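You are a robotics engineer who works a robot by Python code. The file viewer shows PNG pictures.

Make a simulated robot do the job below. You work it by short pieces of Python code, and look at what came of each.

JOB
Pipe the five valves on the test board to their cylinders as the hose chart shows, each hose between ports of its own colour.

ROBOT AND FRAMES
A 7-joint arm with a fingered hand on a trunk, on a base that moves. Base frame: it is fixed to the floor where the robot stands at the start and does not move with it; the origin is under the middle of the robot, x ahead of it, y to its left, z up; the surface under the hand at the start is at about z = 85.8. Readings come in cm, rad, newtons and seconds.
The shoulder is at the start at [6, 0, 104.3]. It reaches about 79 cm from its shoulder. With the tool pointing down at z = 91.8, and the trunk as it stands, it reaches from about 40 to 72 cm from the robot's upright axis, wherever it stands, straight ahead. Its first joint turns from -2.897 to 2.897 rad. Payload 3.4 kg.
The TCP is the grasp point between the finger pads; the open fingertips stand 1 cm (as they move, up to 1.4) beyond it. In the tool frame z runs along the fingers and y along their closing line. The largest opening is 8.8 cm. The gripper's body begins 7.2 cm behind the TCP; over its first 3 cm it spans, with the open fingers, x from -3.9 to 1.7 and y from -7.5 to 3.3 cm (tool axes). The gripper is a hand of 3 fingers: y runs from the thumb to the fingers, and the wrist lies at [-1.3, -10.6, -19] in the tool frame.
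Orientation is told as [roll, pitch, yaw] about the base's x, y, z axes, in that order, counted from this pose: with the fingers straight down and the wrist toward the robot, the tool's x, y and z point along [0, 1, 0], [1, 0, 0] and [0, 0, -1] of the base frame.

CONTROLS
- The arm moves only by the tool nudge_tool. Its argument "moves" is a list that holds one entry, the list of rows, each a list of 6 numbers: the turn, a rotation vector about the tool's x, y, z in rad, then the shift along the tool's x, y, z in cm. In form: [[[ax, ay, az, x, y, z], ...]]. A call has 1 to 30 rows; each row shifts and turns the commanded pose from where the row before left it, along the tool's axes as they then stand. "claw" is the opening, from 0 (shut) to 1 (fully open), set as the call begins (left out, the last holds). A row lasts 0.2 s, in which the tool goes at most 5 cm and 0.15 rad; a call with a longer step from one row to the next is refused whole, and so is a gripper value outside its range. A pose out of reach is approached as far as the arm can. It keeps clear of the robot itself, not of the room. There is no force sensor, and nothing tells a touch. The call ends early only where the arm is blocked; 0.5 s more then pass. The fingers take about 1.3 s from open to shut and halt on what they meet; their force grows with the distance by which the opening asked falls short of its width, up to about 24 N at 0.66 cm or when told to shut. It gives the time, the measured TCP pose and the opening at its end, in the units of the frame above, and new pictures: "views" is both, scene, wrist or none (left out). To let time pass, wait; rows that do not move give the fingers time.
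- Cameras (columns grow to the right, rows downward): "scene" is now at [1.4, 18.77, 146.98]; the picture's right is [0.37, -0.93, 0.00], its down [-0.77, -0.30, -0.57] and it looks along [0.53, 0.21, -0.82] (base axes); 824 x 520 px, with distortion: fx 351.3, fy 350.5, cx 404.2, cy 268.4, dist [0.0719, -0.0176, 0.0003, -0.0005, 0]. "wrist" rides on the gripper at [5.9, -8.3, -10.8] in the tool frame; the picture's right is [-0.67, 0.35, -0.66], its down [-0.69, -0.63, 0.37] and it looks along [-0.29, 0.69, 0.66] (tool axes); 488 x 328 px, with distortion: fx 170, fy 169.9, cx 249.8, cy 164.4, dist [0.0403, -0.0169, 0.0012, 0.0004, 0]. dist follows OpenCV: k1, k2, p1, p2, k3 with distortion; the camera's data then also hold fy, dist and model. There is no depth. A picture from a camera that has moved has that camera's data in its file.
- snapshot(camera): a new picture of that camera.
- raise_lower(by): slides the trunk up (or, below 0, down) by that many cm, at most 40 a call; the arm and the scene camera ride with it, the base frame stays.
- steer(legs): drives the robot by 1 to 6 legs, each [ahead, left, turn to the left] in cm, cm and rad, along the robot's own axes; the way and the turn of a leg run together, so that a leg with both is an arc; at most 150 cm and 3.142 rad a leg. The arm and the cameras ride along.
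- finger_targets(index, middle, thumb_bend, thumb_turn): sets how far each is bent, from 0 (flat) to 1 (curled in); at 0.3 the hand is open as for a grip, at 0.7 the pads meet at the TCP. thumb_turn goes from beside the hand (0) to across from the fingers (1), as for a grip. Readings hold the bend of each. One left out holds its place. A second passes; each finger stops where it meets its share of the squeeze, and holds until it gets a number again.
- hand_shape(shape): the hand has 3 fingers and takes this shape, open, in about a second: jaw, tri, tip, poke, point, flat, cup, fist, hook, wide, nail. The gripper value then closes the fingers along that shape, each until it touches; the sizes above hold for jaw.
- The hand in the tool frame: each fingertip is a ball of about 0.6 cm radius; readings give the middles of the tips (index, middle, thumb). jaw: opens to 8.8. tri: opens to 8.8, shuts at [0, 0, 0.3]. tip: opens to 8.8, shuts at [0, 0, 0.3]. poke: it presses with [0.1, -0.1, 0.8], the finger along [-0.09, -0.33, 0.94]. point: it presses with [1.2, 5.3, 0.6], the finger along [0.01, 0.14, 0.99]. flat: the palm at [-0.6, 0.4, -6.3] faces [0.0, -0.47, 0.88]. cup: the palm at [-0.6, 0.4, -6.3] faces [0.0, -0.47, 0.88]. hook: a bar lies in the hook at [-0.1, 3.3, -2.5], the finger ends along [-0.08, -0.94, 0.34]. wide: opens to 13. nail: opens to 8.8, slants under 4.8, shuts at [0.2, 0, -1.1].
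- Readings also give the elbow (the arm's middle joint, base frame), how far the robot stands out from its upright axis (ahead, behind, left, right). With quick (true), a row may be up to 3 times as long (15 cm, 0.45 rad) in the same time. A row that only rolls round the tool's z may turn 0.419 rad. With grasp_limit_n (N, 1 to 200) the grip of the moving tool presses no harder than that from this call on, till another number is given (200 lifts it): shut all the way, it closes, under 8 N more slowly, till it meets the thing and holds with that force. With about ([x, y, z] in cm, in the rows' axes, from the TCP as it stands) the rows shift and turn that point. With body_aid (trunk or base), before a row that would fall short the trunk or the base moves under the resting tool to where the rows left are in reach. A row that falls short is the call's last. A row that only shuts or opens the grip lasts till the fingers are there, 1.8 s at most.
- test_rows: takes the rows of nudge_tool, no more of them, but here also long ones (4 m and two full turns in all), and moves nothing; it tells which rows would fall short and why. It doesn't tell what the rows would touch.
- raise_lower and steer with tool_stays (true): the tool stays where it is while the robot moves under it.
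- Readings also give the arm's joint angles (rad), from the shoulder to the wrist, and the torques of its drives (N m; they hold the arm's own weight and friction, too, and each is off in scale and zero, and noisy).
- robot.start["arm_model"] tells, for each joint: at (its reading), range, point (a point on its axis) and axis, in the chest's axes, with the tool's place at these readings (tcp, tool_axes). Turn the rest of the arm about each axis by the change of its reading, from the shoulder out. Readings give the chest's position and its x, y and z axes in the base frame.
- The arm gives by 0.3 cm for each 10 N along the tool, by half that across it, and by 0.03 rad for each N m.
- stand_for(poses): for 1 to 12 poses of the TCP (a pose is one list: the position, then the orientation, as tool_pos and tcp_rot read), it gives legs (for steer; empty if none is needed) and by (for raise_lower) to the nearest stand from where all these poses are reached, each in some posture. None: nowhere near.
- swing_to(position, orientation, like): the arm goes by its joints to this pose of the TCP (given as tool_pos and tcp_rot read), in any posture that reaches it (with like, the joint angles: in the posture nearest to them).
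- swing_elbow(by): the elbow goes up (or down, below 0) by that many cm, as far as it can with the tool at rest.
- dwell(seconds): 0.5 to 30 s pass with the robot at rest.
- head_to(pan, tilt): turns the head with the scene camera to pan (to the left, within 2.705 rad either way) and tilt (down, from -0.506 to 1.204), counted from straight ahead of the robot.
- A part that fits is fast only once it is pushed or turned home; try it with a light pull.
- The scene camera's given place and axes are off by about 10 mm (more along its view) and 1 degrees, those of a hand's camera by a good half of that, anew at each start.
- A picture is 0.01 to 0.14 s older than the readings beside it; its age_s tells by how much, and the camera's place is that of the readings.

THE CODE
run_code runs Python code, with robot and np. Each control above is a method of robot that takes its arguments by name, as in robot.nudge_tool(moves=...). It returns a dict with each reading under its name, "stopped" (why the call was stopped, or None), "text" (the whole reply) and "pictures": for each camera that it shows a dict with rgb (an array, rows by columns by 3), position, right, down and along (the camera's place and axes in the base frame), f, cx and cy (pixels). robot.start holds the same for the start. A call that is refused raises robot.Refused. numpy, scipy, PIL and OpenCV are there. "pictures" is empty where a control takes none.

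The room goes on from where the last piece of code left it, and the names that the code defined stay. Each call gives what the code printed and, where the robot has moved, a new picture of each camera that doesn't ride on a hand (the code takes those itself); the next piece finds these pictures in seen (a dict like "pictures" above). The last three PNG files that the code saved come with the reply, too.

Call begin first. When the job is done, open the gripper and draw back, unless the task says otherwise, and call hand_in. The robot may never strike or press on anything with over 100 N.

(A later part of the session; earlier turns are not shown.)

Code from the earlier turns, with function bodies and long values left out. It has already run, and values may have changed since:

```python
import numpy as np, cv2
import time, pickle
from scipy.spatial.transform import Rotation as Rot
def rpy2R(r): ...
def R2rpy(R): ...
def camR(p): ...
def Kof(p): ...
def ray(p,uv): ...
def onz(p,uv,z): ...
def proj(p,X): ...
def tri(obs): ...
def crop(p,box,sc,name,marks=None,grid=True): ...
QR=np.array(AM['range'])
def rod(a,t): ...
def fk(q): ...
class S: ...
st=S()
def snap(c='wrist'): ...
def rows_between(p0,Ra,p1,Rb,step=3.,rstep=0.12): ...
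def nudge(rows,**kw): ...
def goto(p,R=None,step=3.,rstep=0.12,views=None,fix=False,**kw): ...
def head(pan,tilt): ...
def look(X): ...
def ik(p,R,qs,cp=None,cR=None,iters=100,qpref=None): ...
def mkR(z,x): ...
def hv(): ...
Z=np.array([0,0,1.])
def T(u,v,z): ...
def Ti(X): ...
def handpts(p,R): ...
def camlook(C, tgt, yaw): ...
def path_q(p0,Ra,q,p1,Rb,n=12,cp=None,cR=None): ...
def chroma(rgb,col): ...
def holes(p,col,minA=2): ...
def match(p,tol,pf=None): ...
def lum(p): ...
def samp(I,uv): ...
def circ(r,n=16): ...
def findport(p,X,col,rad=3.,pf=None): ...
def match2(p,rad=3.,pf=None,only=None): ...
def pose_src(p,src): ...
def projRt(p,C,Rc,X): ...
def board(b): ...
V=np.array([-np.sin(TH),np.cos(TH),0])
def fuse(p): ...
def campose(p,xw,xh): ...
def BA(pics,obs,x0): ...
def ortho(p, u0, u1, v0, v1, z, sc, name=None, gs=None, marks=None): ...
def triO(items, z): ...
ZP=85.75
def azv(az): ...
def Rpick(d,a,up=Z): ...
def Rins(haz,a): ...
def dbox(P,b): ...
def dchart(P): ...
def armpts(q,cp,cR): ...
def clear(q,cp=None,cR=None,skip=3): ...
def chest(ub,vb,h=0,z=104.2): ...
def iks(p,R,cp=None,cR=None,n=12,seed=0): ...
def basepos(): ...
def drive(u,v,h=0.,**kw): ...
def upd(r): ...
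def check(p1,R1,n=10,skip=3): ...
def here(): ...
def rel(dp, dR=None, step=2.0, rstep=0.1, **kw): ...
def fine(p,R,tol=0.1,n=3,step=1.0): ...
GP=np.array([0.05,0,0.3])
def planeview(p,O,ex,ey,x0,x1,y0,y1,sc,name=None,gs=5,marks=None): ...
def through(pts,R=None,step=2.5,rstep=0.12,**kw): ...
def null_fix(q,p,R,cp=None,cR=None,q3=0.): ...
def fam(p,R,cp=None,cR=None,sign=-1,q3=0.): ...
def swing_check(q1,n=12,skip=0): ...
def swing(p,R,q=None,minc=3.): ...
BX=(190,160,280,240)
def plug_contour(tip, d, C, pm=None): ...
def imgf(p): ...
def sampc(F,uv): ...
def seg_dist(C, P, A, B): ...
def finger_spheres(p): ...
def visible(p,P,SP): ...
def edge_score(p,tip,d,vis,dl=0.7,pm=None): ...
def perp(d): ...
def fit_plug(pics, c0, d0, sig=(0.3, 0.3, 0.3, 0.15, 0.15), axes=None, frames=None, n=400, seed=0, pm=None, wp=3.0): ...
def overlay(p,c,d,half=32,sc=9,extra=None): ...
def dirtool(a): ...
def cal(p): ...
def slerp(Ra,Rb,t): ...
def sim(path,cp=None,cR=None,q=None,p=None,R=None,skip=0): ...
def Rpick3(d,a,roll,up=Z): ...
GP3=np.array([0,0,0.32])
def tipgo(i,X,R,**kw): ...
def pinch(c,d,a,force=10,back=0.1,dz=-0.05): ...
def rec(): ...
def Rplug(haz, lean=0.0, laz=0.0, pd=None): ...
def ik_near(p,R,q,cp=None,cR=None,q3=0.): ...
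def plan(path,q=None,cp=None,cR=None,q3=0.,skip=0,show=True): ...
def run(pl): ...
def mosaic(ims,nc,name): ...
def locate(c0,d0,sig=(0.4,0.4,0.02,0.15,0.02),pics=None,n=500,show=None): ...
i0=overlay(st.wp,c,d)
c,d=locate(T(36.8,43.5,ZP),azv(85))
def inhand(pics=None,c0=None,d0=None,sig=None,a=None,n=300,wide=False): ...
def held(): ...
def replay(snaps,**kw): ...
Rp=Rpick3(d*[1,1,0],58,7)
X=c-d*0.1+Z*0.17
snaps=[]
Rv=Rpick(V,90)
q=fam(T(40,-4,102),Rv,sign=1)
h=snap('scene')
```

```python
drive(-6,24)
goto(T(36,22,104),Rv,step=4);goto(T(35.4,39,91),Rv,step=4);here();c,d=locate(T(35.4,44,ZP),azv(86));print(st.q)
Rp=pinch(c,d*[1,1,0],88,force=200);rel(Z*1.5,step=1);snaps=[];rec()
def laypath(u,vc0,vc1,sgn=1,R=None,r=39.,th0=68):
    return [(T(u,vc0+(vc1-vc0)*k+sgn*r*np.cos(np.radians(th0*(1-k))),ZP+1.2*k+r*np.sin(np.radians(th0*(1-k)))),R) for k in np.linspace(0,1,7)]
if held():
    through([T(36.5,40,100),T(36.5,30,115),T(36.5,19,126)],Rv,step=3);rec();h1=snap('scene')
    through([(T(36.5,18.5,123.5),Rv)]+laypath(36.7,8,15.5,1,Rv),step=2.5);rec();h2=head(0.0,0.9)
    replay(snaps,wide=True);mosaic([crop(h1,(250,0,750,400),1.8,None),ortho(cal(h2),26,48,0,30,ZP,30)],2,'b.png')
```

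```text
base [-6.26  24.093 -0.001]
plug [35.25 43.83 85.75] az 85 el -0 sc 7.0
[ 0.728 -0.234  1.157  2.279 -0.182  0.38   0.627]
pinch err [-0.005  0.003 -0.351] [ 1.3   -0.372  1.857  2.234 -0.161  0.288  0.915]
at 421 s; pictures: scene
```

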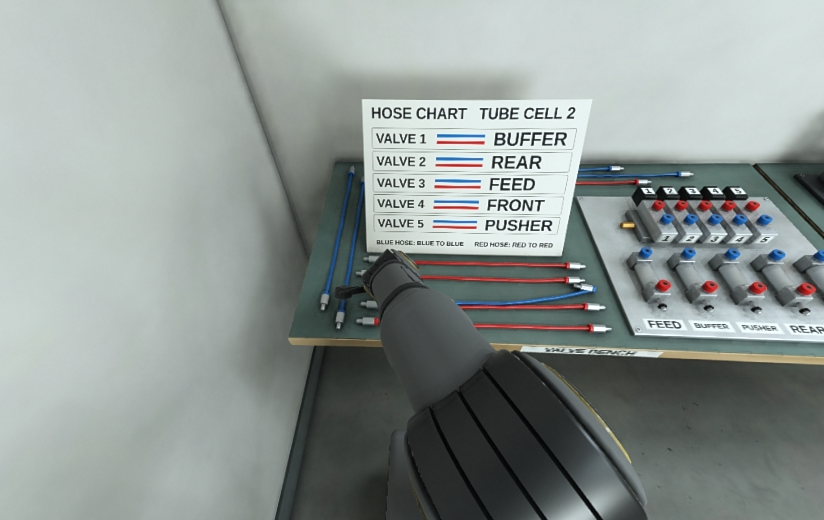

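```python
print(st.r['fingertips']);nudge([[0]*6],claw=0.27);rel(Z*10,step=3)
upd(robot.raise_lower(by=-6))
q=fam(T(35.4,39,98),Rv,sign=1);print(q);swing(T(35.4,39,98),Rv,q,minc=2)
goto(T(35.4,39,91),Rv,step=4);here();c,d=locate(T(35.4,44,ZP),azv(86),(0.7,0.7,0.02,0.25,0.02));print(st.q)
mosaic([overlay(st.wp,c,d),ortho(st.wp,30,42,37,49,ZP,48)],2,'a.png')
```

```text
[[0.31, -0.25, 0.19], [-0.77, -0.26, -4.26], [0.06, -1.1, 0.21]]
[-0.496 -0.236  0.006  1.999 -0.395  0.834  0.682]
swung [-0.443 -0.237  0.047  1.998 -0.372  0.827  0.663] dq 0.05 (4.7, 'table', 0)
plug [34.46 43.93 85.74] az 90 el 0 sc 7.1
[-0.405 -0.185  0.091  2.176 -0.485  0.621  0.81 ]
at 428 s; pictures: scene, a.png
```

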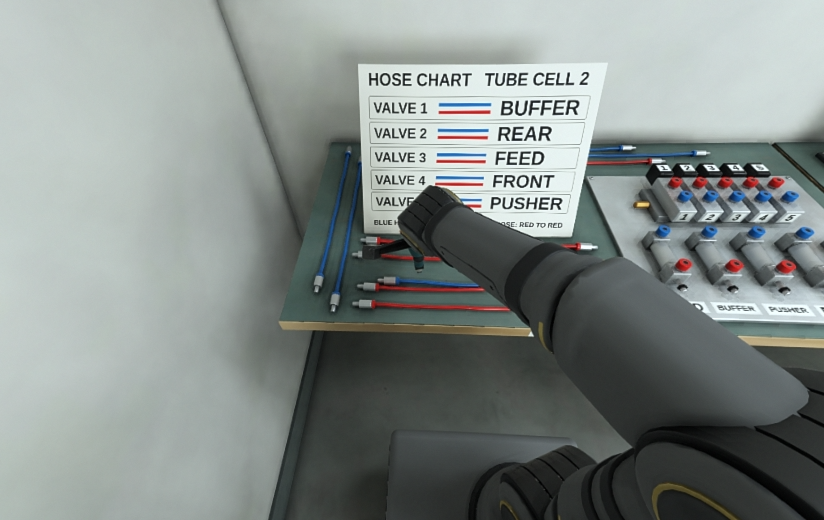

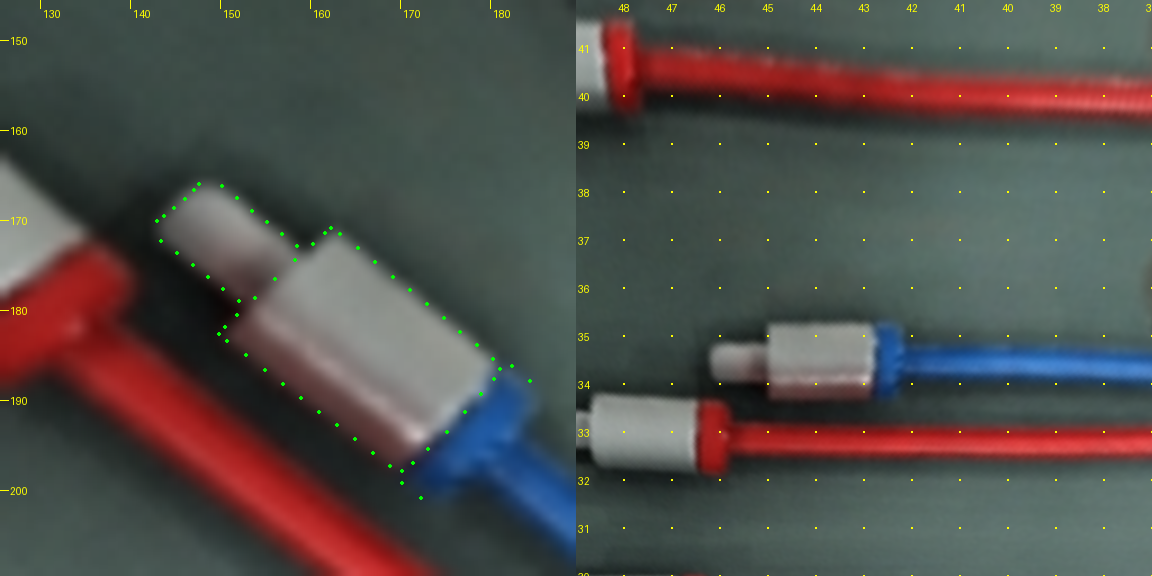

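```python
def push(i,pts,R,up=4):
    t=np.array(st.r['fingertips'][i])
    goto(pts[0]+Z*2.5-R@t,R);fine(pts[0]-R@t,R,n=2);through([p-R@t for p in pts[1:]],R,step=0.35)
    b=(pts[-2]-pts[-1])*[1,1,0];rel(b/np.linalg.norm(b)*0.4+Z*up)
def pinch(c,d,a,force=200,back=0.1,dz=-0.05,side=0.,up=Z):
    Rp=Rpick(d,a,up);X=c-d*back+Z*dz;y=Rp[:,1]
    goto(X+y*side+Z*2.5-Rp@GP,Rp);fine(X+y*side+Z*1.3-Rp@GP,Rp,tol=0.12,n=2)
    if side: fine(X+y*side-Rp@GP,Rp,tol=0.15,n=1)
    e=fine(X-Rp@GP,Rp,n=2);print('pinch err',e,st.q)
    if e[2]<-0.17 or np.linalg.norm(e)>0.3: print('BLOCKED, not closing');return None
    nudge([[0]*6]*2,claw=0.0,grasp_limit_n=force);st.pd=dirtool(a);return Rp
push(2,[T(32.7,43.7,86.55),T(33.8,43.7,86.5),T(34.6,43.7,86.05),T(35.3,43.7,86.0)],Rv)
goto(T(36.5,39,91),Rv);here();c,d=locate(T(36.7,44,ZP),azv(90),(0.5,0.6,0.02,0.25,0.02));i0=overlay(st.wp,c,d)
Rp=pinch(c,d*[1,1,0],88)
if Rp is not None:
    rel(Z*1.5,step=1);snaps=[];rec()
    if held():
        through([T(36.5,40,100),T(36.5,30,115),T(36.5,19,126)],Rv,step=3);rec();h1=snap('scene')
        through([(T(36.5,18.5,123.5),Rv)]+laypath(36.7,8,15.5,1,Rv),step=2.5);rec();h2=head(0.0,0.9)
        replay(snaps,wide=True);mosaic([crop(h1,(250,0,750,400),1.8,None),ortho(cal(h2),26,48,0,30,ZP,30)],2,'b.png')
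```

```text
plug [37.22 43.61 85.74] az 72 el -1 sc 6.9
pinch err [ 0.017  0.007 -0.011] [-0.393  0.098  0.283  2.053 -0.824  0.759  1.55 ]
at 444 s; pictures: scene
```

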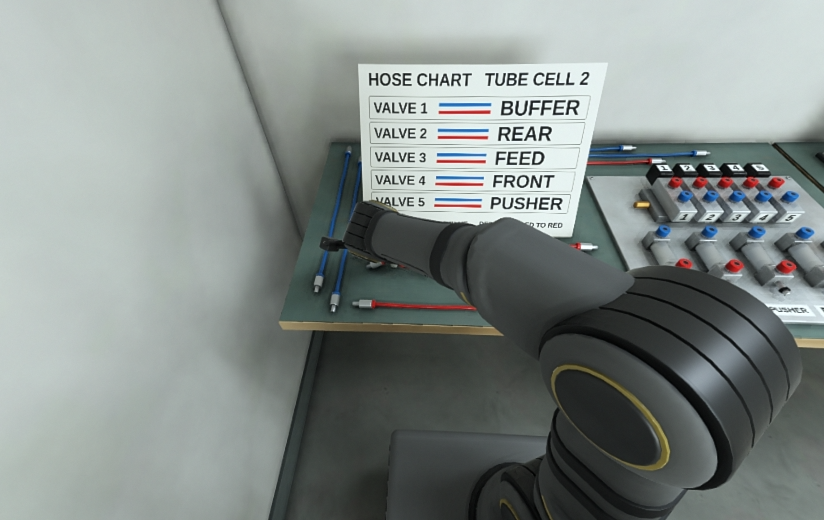

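```python
print(st.r['fingertips'],st.w)
mosaic([i0,crop(st.wp,(150,140,300,260),4.8,None)],2,'a.png')
```

```text
[[-0.05, 1.31, 0.32], [-0.65, -0.24, -4.94], [-0.02, -0.03, 0.26]] 0.07
at 444 s; pictures: a.png
```

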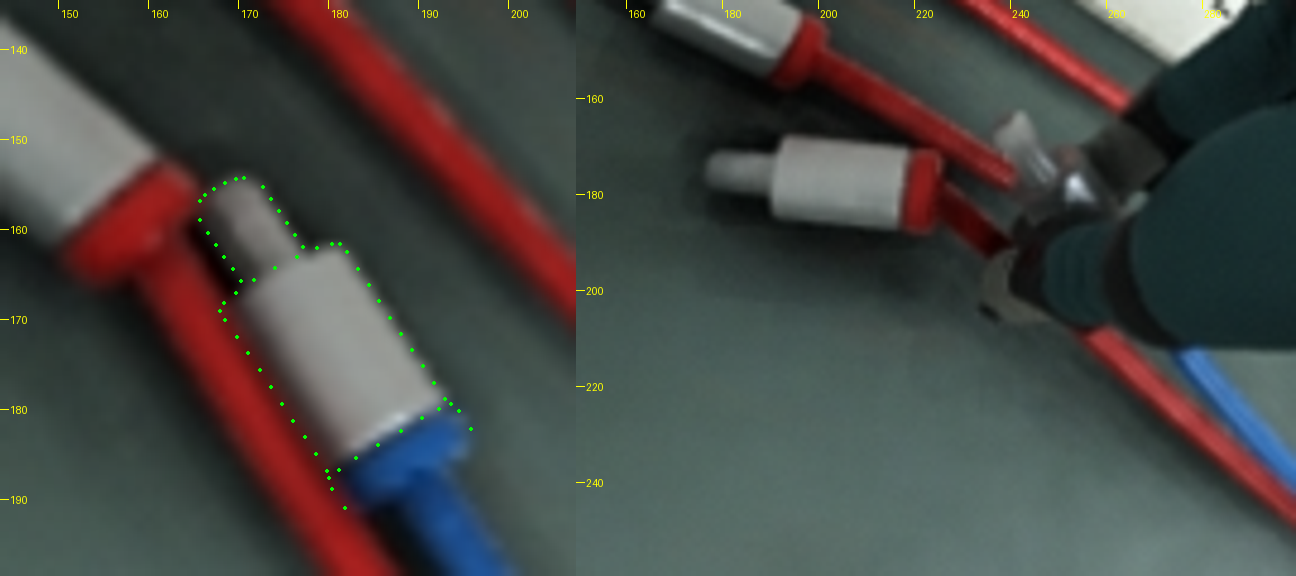

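```python
rel(-Z*1.3,step=0.7);nudge([[0]*6]*2,claw=0.3);rel(Z*8,step=2);goto(T(36,36,96),Rv);here();w=st.wp
goto(T(36,4,104),Rv,step=4);h=head(0.0,0.9)
mosaic([ortho(w,28,46,36,56,ZP,30),ortho(cal(h),26,46,-2,56,ZP,20)],2,'a.png')
```

```text
goto err [ 0.355 -0.097  0.03 ] [ 0.001 -0.006  0.002]
goto err [-0.275  0.183  0.01 ] [0.005 0.006 0.005]
at 453 s; pictures: scene, a.png
```

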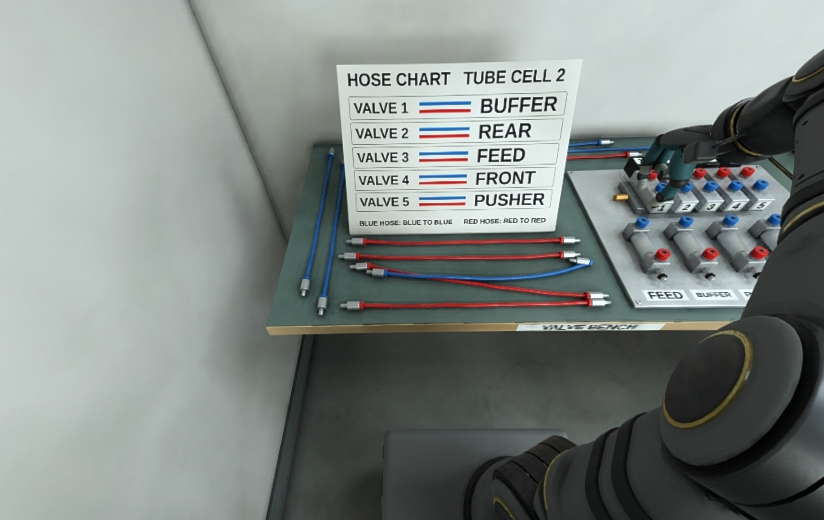

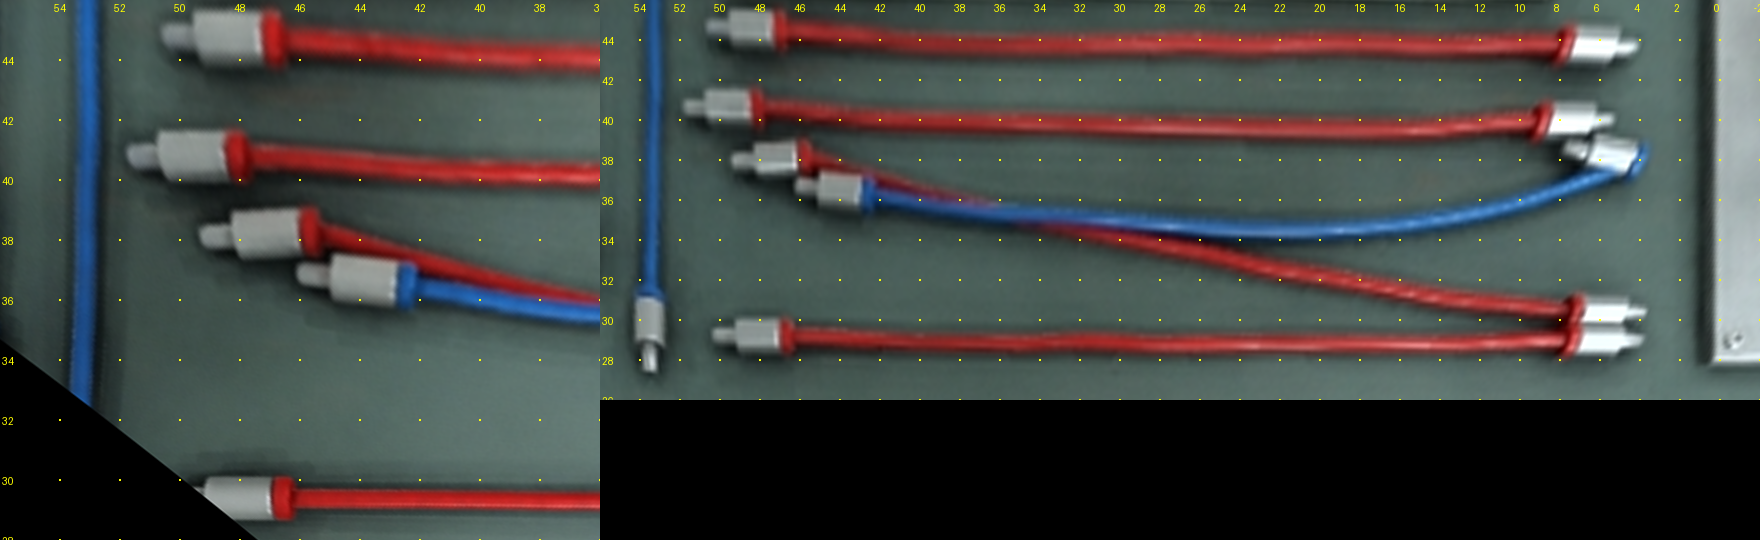

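```python
goto(T(35,9,92),Rv,step=4);here();w=st.wp
i0=ortho(w,29,41,9,21,85.38,48)
mosaic([i0],1,'a.png');print(st.q)
```

```text
[-0.459 -0.262 -0.934  2.101  0.162  0.63  -0.635]
at 454 s; pictures: scene, a.png
```

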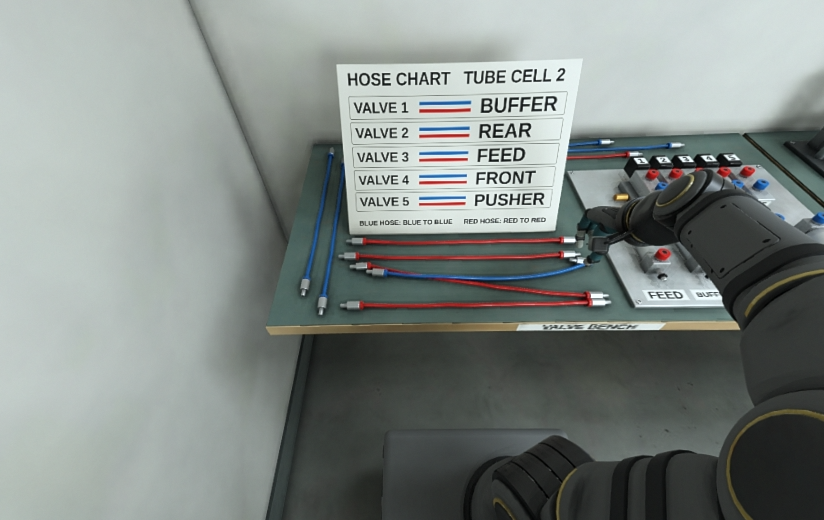

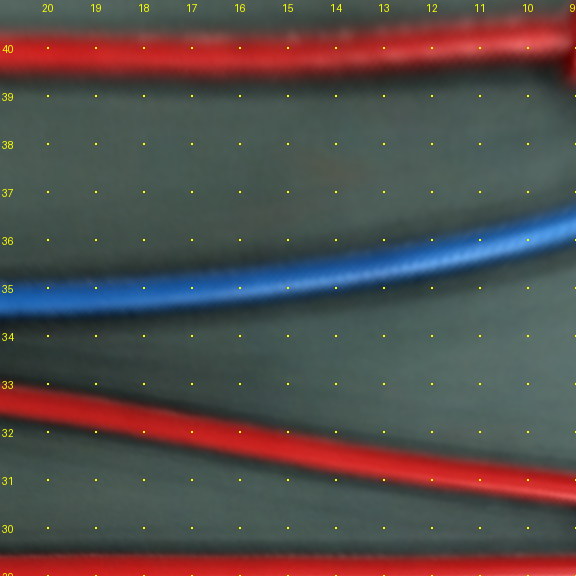

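```python
Rp=pinch(T(35.65,11.5,85.65),azv(103),90,force=10,back=0,dz=0)
print(st.r['fingertips']);rel(Z*9,step=1.5);here();print(st.r['fingertips']);h=snap('scene')
mosaic([crop(st.wp,(100,100,400,328),3,None),crop(h,(480,180,680,332),4.5,None)],2,'a.png')
```

```text
pinch err [-0.053  0.097  0.022] [-0.895 -0.162 -1.395  2.187  0.532  0.559 -1.162]
[[0.01, 1.14, 0.36], [-0.78, -0.32, -3.94], [0.0, -1.05, 0.13]]
[[0.05, 0.33, 0.39], [-0.74, -0.24, -4.05], [-0.02, -0.45, 0.32]]
at 462 s; pictures: scene, a.png
```

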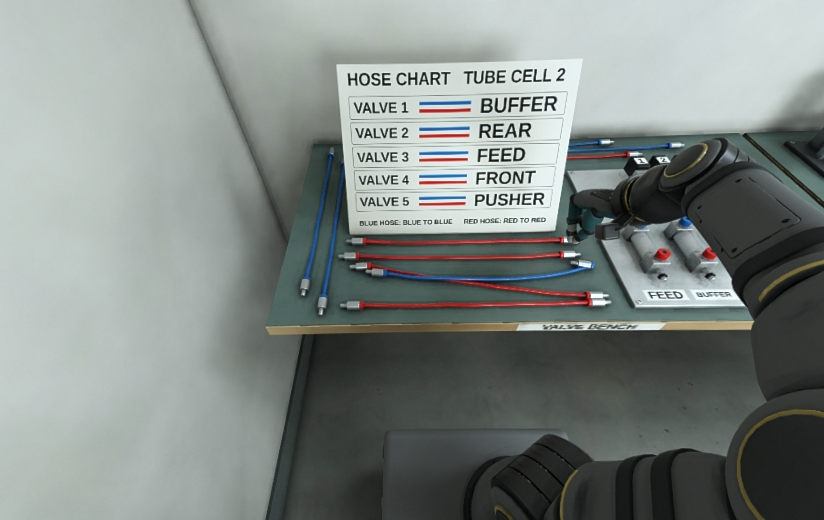

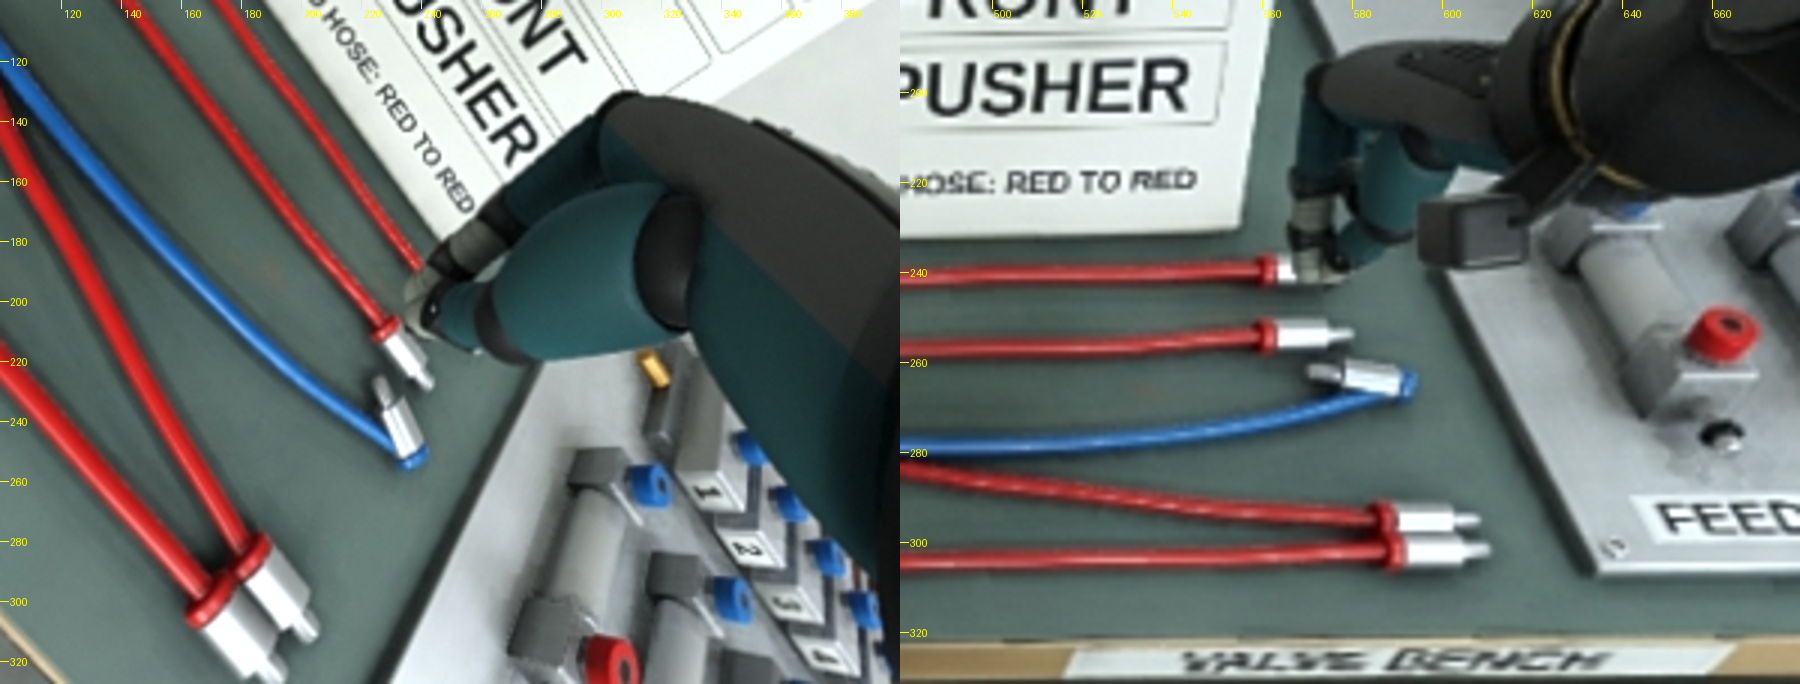

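```python
def close(force):
    nudge([[0]*6],claw=0.0,grasp_limit_n=force);g0=None
    for i in range(5):
        t=np.array(st.r['fingertips']);g=t[0][1]-t[2][1]
        if g0 is not None and abs(g-g0)<0.12: break
        g0=g;upd(robot.dwell(seconds=0.6))
    return g
def pinch(c,d,a,force=200,back=0.1,dz=-0.05,side=0.,up=Z):
    Rp=Rpick(d,a,up);X=c-d*back+Z*dz;y=Rp[:,1]
    goto(X+y*side+Z*2.5-Rp@GP,Rp);fine(X+y*side+Z*1.3-Rp@GP,Rp,tol=0.12,n=2)
    if side: fine(X+y*side-Rp@GP,Rp,tol=0.15,n=1)
    e=fine(X-Rp@GP,Rp,n=2);print('pinch err',e,st.q)
    if e[2]<-0.17 or np.linalg.norm(e)>0.3: print('BLOCKED, not closing');return None
    print('gap',round(close(force),2));st.pd=dirtool(a);return Rp
nudge([[0]*6],claw=0.22,grasp_limit_n=200)
goto(T(35,7,91),Rv,step=4);here();i0=ortho(st.wp,31,41,7,17,85.5,48)
Rp=pinch(T(35.55,11.5,85.55),azv(103),90,force=12,back=0,dz=0)
print(st.r['fingertips']);here();i1=crop(st.wp,BX,6,None)
if Rp is not None: rel(Z*9,step=1.2)
here();print(st.r['fingertips']);h=snap('scene')
mosaic([i0,i1,crop(h,(480,180,680,332),3.5,None)],3,'a.png')
```

```text
pinch err [-0.075 -0.117 -0.165] [-0.878 -0.173 -1.372  2.19   0.508  0.557 -1.134]
gap 1.31
[[0.11, 0.72, 0.43], [-0.63, -0.28, -4.76], [0.13, -0.59, 0.33]]
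[[0.11, 0.72, 0.43], [-0.77, -0.31, -4.89], [0.13, -0.59, 0.33]]
at 476 s; pictures: scene, a.png
```

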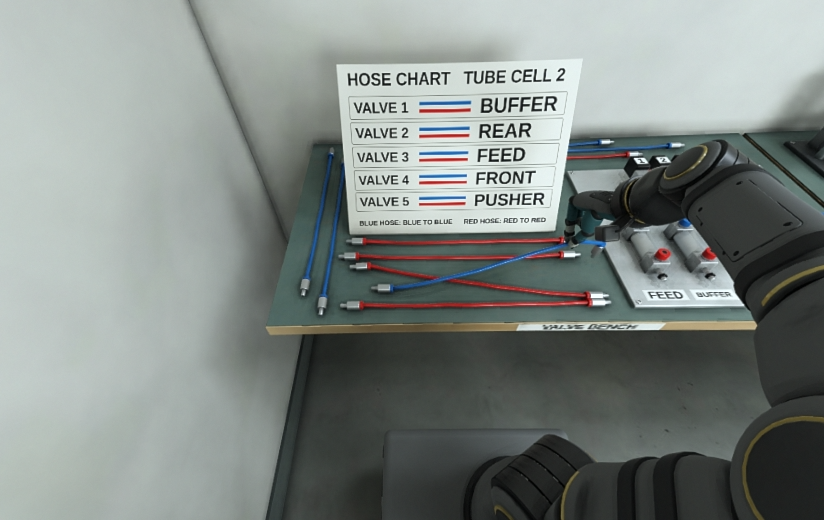

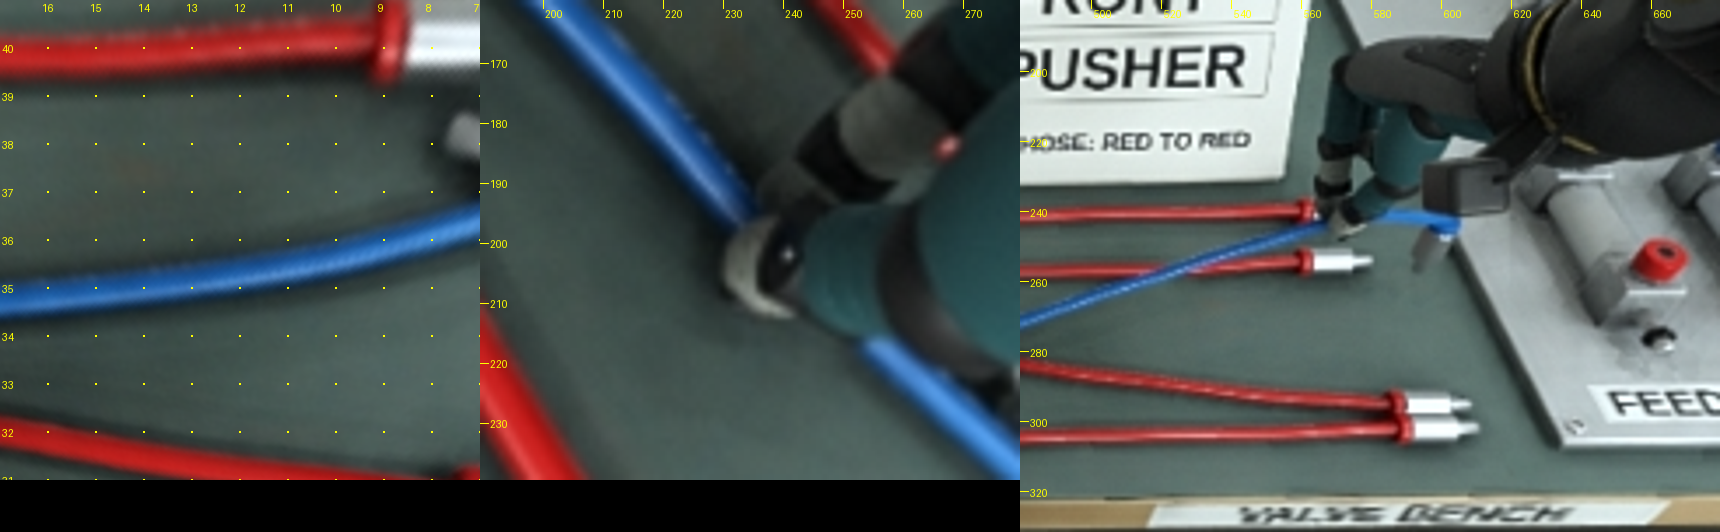

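```python
R2=Rpick(azv(90),90)
through([(T(36.5,15.5,94),R2),(T(36.5,15.5,90.3),R2),(T(35.6,17.5,88.7),R2),(T(34.9,20,86.6),R2)],step=1)
h=snap('scene');i0=crop(h,(300,200,680,332),3,None)
nudge([[0]*6]*2,claw=0.25,grasp_limit_n=200);rel(Z*8);goto(T(35,4,93),Rv);here();h=snap('scene')
mosaic([i0,ortho(st.wp,28,42,4,18,ZP,28),ortho(cal(h),26,46,-2,58,ZP,24)],2,'a.png')
```

```text
at 486 s; pictures: scene, a.png
```

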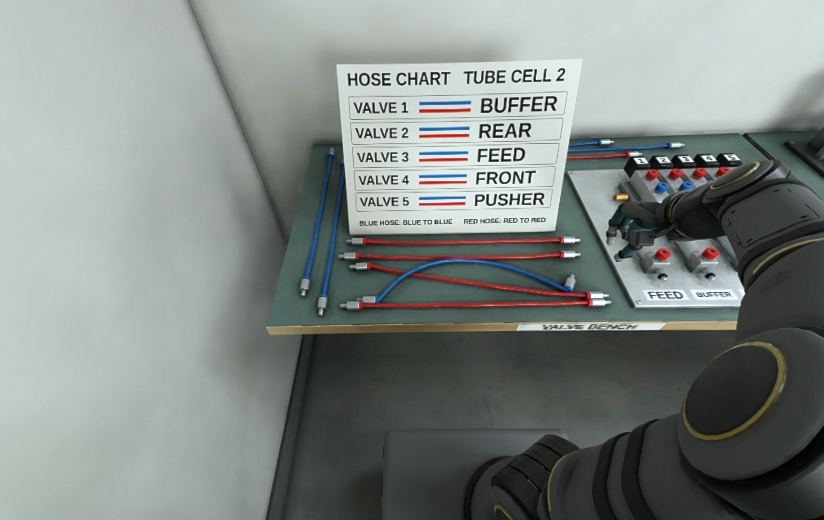

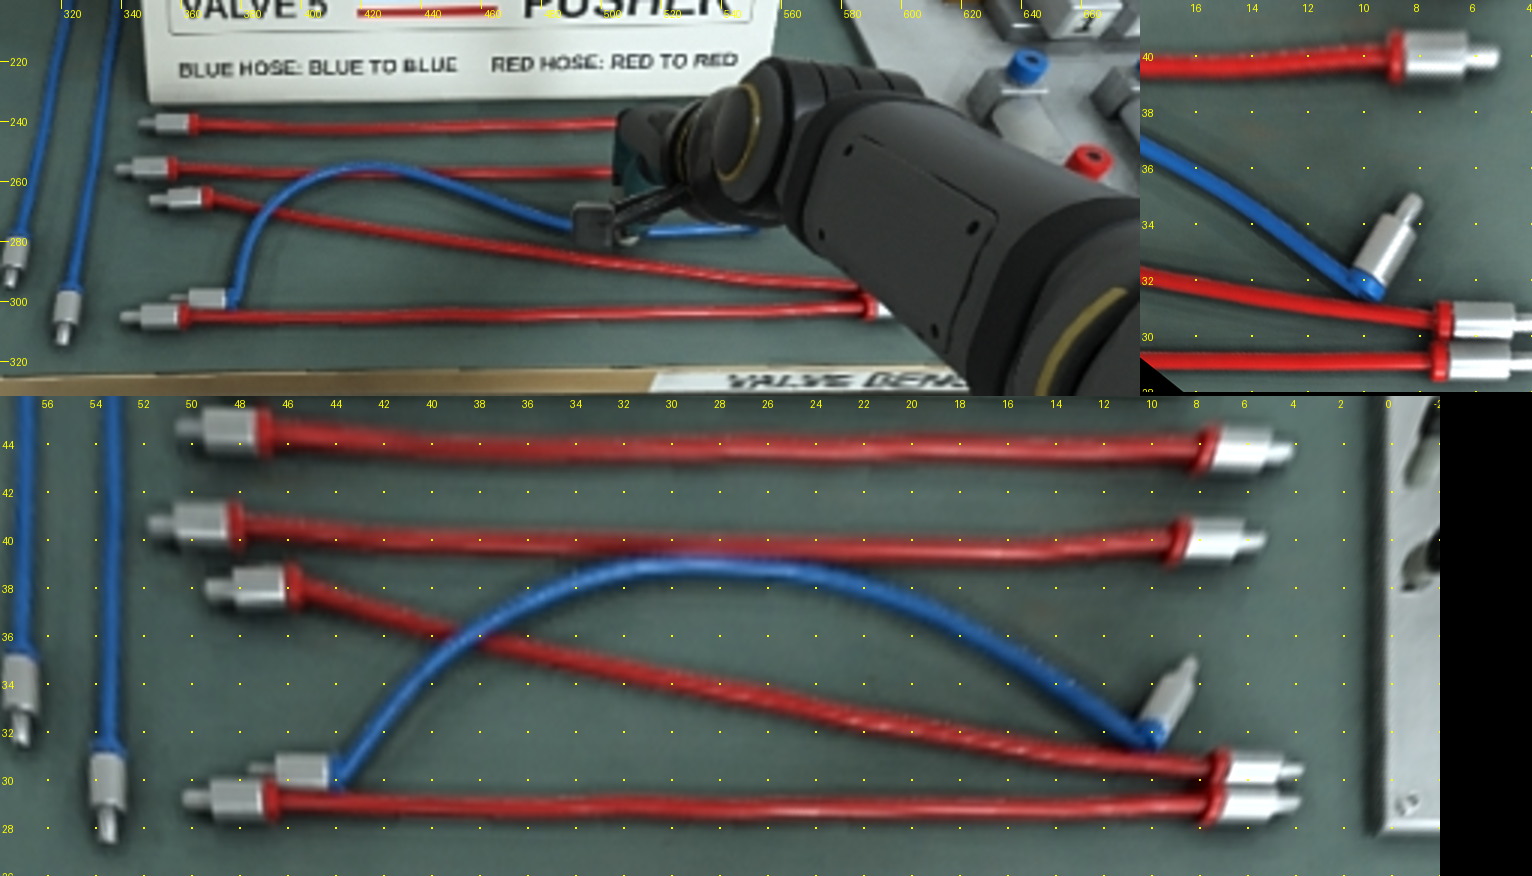

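```python
def dense(path,step=4.,rstep=0.2):
    out=[path[0]]
    for (p0,Ra),(p1,Rb) in zip(path[:-1],path[1:]):
        n=max(1,int(np.ceil(max(np.linalg.norm(p1-p0)/step,Rot.from_matrix(Ra.T@Rb).magnitude()/rstep))))
        out+=[(p0+(p1-p0)*t,slerp(Ra,Rb,t)) for t in np.linspace(0,1,n+1)[1:]]
    return out
def selfclear(q):
    # arm spheres vs platform, head post, column (chest frame)
    A=armpts(q,np.zeros(3),np.eye(3));P=A[:-3,:3];r=A[:-3,3]
    d1=dbox(P,([-12,-19,-30],[17,19,-15.3]))-r;d2=dbox(P,([-10,11,-16],[3,21,52]))-r;d3=dbox(P,([-26,-14,-60],[-11,14,30]))-r
    return min(d1.min(),d2.min(),d3.min())
def track(D,q,cp,cR):
    m=9;s6=9;cl=99;qs=[]
    for p_,R_ in D:
        q,e=ik(p_,R_,q,cp,cR,15)
        if e>0.1: return None
        m=min(m,(q-QR[:,0])[[0,1,2,4,5,6]].min(),(QR[:,1]-q).min(),q[3]-0.35);s6=min(s6,abs(q[5]));qs.append(q)
    for q in qs[::2]+[qs[-1]]: cl=min(cl,clear(q,cp,cR,skip=9)[0],selfclear(q))
    return m,s6,cl,np.array(qs)
def search(path,us,vs,zs,signs=(1,-1),top=5,q_from=None):
    D=dense(path);out=[]
    for u in us:
      for v in vs:
        for z in zs:
          cp,cR=chest(u,v,0,z)
          for sg in signs:
            q=fam(*D[0],cp,cR,sg)
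            if q is None: continue
            r=track(D,q,cp,cR)
            if r is None: continue
            m,s6,cl,qs=r;sw=max(abs(np.sin(x[1])*np.sin(x[2])) for x in qs)
            out.append((min(m,0.35)/0.35+min(s6,0.45)/0.45+min(cl,3)/3*2-sw,(u,v,z,sg),round(m,2),round(s6,2),round(cl,1),round(sw,2),qs[0].round(2),qs[-1].round(2)))
    out.sort(key=lambda x:-x[0])
    for o in out[:top]: print('%.2f'%o[0],*o[1:])
    return out
def Rside(daz,el,a,side):
    # plug pointing to azimuth daz, el deg below level; the hose bends toward the index (side=+1) or thumb (side=-1)
    e=np.radians(el);d=np.cos(e)*azv(daz)-np.sin(e)*Z;dn=-np.cos(e)*Z-np.sin(e)*azv(daz);y=side*dn
    n=np.cross(y,d);a=np.radians(a)
    return mkR(np.cos(a)*d-np.sin(a)*n,np.sin(a)*d+np.cos(a)*n)
print(np.abs(Rside(280,90,44,1)-Rins(190,44)).max())
c,d=locate(T(33.1,9.1,ZP),azv(330));i0=overlay(st.wp,c,d)
Rp=Rpick(d*[1,1,0],40)
path=[(c+Z*4-d*4,Rp),(c,Rp),(c+Z*4,Rp),(T(35,6,94),Rside(275,5,43,1)),(T(38,-5,101),Rside(280,30,43,1)),(T(40,-15,102),Rside(283,65,43,1)),(T(44,-21.4,97),Rside(285,90,43,1)),(T(44,-21.4,91.6),Rside(285,90,43,1))]
t=time.time();o=search(path,[-14,-6,2],[-30,-20,-10,0,10],[92,101,110]);print(time.time()-t);mosaic([i0],1,'a.png')
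```

```text
4.440892098500626e-16
plug [32.97  9.31 85.74] az -30 el -1 sc 7.9
2.76 (-6, 0, 92, 1) 0.2 0.94 3.3 0.8 [-0.91  0.2   0.01  2.01 -0.76  1.68 -2.73] [-1.73 -1.   -1.88  1.18  0.01  1.45 -2.51]
2.73 (-14, -10, 92, 1) 0.04 0.91 3.3 0.37 [-0.91  0.66  0.    1.34 -0.79  1.84 -2.89] [ 0.17  0.73 -0.6   1.15  1.3   1.65 -2.88]
2.62 (-6, -10, 101, 1) 0.33 0.7 2.3 0.87 [-1.04  0.66  0.02  1.65 -0.66  1.68 -2.58] [-1.62 -1.09 -1.78  1.69 -0.13  1.   -2.46]
2.59 (-6, 0, 101, 1) 0.17 0.67 3.3 0.88 [-0.91  0.42  0.01  2.06 -0.76  1.49 -2.55] [-1.68 -1.18 -1.87  1.3  -0.14  1.3  -2.58]
2.37 (-6, -10, 92, 1) 0.15 0.98 2.5 0.75 [-1.05  0.49  0.01  1.6  -0.68  1.85 -2.72] [-1.61 -0.87 -1.74  1.58  0.09  1.16 -2.44]
15.52519679069519
at 486 s; pictures: a.png
```

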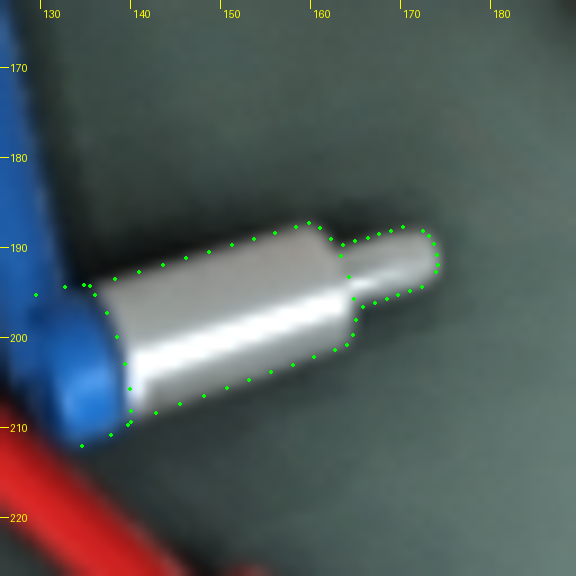

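```python
pathA=[(c+Z*4-d*4,Rp),(c,Rp),(c+Z*4,Rp),(T(35,6,94),Rside(275,5,43,1)),(T(37,0,100),Rside(278,25,43,1))]
pathB=[pathA[-1],(T(39,-12,103),Rside(280,60,43,1)),(T(44,-21.4,99),Rside(280,90,43,1)),(T(44,-21.4,91.6),Rside(280,90,43,1))]
o=search(pathA,[-14,-6,2],[-10,0,10,20,30],[98,108],signs=(1,),top=4)
o=search(pathB,[-14,-6,2],[-50,-40,-30,-20],[98,108],signs=(1,),top=4)
```

```text
3.73 (-14, 0, 108, 1) 0.36 0.4 5.1 0.16 [-0.75  0.76  0.02  1.78 -0.89  1.39 -2.57] [-0.54  0.14 -0.33  2.15 -0.8   0.4  -1.43]
3.59 (-14, -10, 108, 1) 0.28 0.56 3.7 0.22 [-0.91  0.97  0.01  1.36 -0.76  1.6  -2.65] [-0.82  0.26 -0.36  1.99 -0.76  0.56 -1.24]
3.54 (-6, 0, 98, 1) 0.24 0.82 3.5 0.14 [-0.91  0.34  0.01  2.05 -0.75  1.55 -2.61] [-0.76 -0.37 -0.39  2.27 -0.77  0.82 -1.53]
3.48 (-14, 10, 98, 1) 0.18 0.55 5.9 0.02 [-0.54  0.32  0.01  2.09 -1.    1.36 -2.76] [-0.3  -0.07 -0.38  2.01 -0.32  0.57 -2.19]
3.45 (-14, -30, 98, 1) 0.17 0.76 3.3 0.04 [-0.86  0.61  0.    1.12 -0.65  1.21 -1.29] [ 0.16  0.44  0.09  1.7   1.15  0.87 -2.83]
3.24 (-6, -40, 98, 1) 0.1 0.61 3.2 0.03 [-1.1   0.84 -0.    0.74 -0.65  1.48 -1.18] [-0.34  0.18 -0.17  2.06  1.4   0.68 -2.91]
3.10 (-14, -20, 98, 1) 0.07 0.77 3.3 0.1 [-0.7   0.31  0.    1.57 -0.67  1.01 -1.32] [ 0.16  0.52 -0.21  1.59  1.19  1.15 -2.93]
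2.94 (2, -20, 98, 1) 0.28 0.71 3.3 0.86 [-1.04 -0.08 -0.    2.03 -0.71  1.15 -0.99] [-1.26 -1.07 -1.41  2.27 -0.25  0.71 -2.1 ]
at 486 s; pictures: none, as the robot has not moved
```

```python
def stand(u,v,z,stay=False):
    kw=dict(tool_stays=True) if stay else {}
    dz=z-st.cp[2]
    if dz>0.6: upd(robot.raise_lower(by=float(min(dz,st.r['trunk travel left (down, up)'][1]-0.1)),**kw))
    b=basepos()
    if np.hypot(b[0]-u,b[1]-v)>1.2: drive(u,v,**kw)
    if dz<-0.6: upd(robot.raise_lower(by=float(dz),**kw))
goto(T(38,14,108),Rv,step=4)
stand(-13,2,105)
q=fam(c+Z*14-d*4,Rp,sign=1);print(q);swing(c+Z*14-d*4,Rp,q)
goto(c+Z*4.5-d*4.5,Rp);here();c,d=locate(c,d);i0=overlay(st.wp,c,d);print(st.q)
nudge([[0]*6],claw=0.25)
Rp=pinch(c,d*[1,1,0],40)
snaps=[];rec()
if Rp is not None and held(): rel(Z*2,step=1);rec()
replay(snaps);crop(st.wp,(100,100,400,328),3,'b.png')
```

```text
base [-13.07    2.4    -0.007]
[-0.734  0.362  0.012  1.902 -0.873  1.546 -2.791]
swung [-0.754  0.361 -0.012  1.901 -0.869  1.543 -2.798] dq 0.02 (13.6, 'table', 0)
plug [33.06  9.51 85.74] az -32 el -1 sc 6.9
[-0.754  0.592  0.     1.923 -0.885  1.389 -2.594]
pinch err [ 0.069 -0.001 -0.125] [-0.688  0.777 -0.031  1.78  -0.916  1.319 -2.595]
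gap 2.04
t503 c [ 0.07 -0.02  0.32] a=37.3 dy=-0.07 tip [ 1.46 -0.19  2.14] sc 7.2 | [0.08 1.   0.17] [ 0.2  -1.04  0.08]
t504 c [-0.03 -0.05  0.5 ] a=38.4 dy=-0.13 tip [ 1.39 -0.34  2.29] sc 6.4 | [0.03 1.03 0.3 ] [ 0.08 -1.05  0.16]
at 504 s; pictures: scene, a.png, b.png
```

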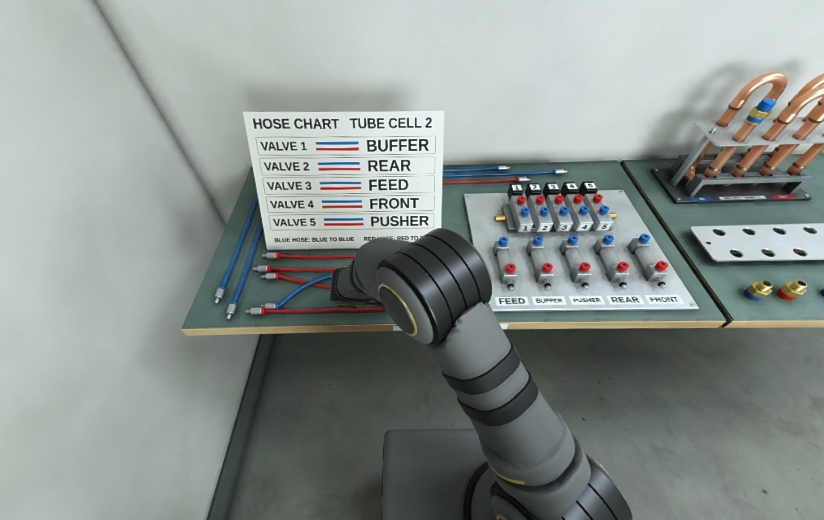

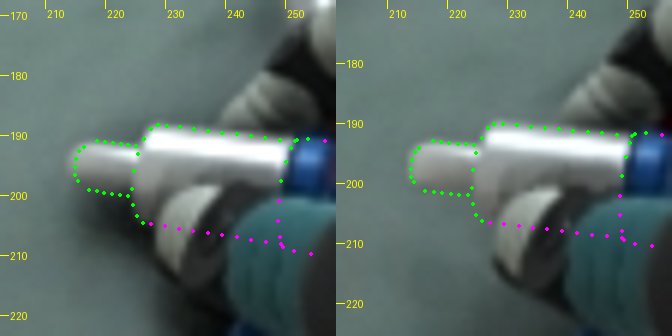

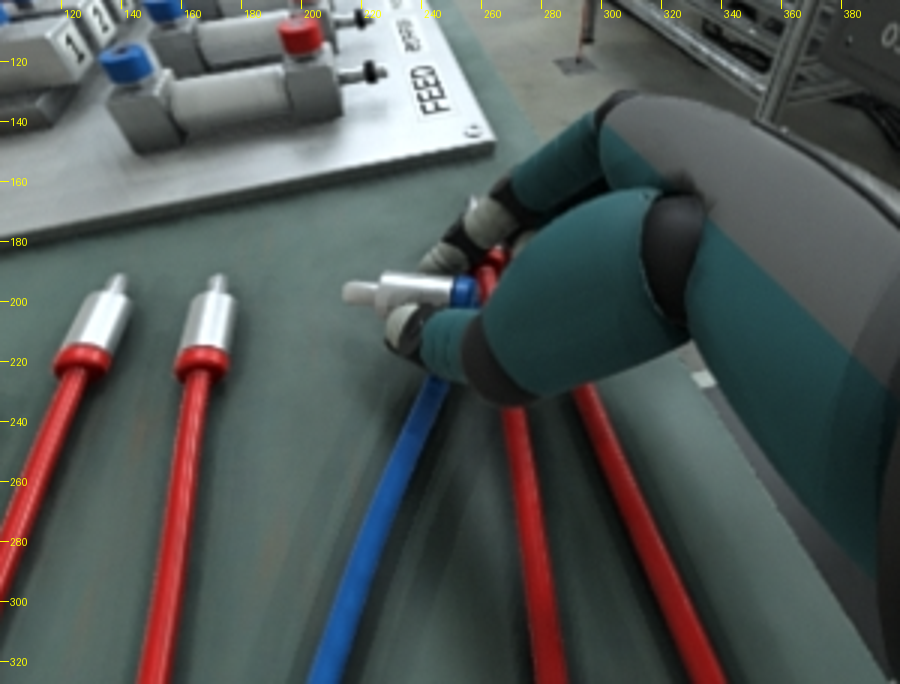

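```python
pathA=[(c+Z*4,Rpick(azv(300),45)),(T(35,6,94),Rside(272,5,40,1)),(T(37,0,100),Rside(275,25,40,1))]
sim(pathA,skip=3);snaps=[];hs=[]
for p_,R_ in pathA:
    goto(p_,R_,step=2,rstep=0.1);rec();hs.append(snap('scene'))
    if not held(): break
print(st.q);replay(snaps);mosaic([crop(h,(220,130,620,380),2.2,None) for h in hs]+[crop(st.wp,(0,0,488,328),1.7,None)],2,'b.png')
```

```text
[33.1  9.5 89.7] [-0.56  0.88 -0.03  1.36 -0.58  1.69 -2.69] 0.0 (3.4, 'table', 3)
[35.  6. 94.] [-0.88  0.4  -0.38  2.09 -1.1   0.79 -0.88] 0.01 (4.2, 'table', 3)
[ 37.   0. 100.] [-0.62  0.06 -0.43  2.12 -0.69  0.54 -1.51] 0.01 (5.7, 'table', 3)
goto err [-0.192 -0.096  0.23 ] [ 0.001 -0.001 -0.005]
[-0.562  0.056 -0.372  2.112 -0.689  0.552 -1.513]
t506 c [-0.03 -0.04  0.5 ] a=38.7 dy=-0.15 tip [ 1.39 -0.38  2.27] sc 6.3 | [0.03 1.03 0.3 ] [ 0.08 -1.05  0.16]
t510 c [-0.02  0.06  0.46] a=32.8 dy=-0.18 tip [ 1.2  -0.35  2.36] sc 5.3 | [0.03 1.14 0.33] [ 0.07 -1.01  0.25]
t512 c [-0.1   0.04  0.48] a=36.1 dy=-0.17 tip [ 1.24 -0.35  2.31] sc 5.5 | [0.03 1.14 0.33] [-0.09 -1.03  0.19]
at 513 s; pictures: scene, a.png, b.png
```

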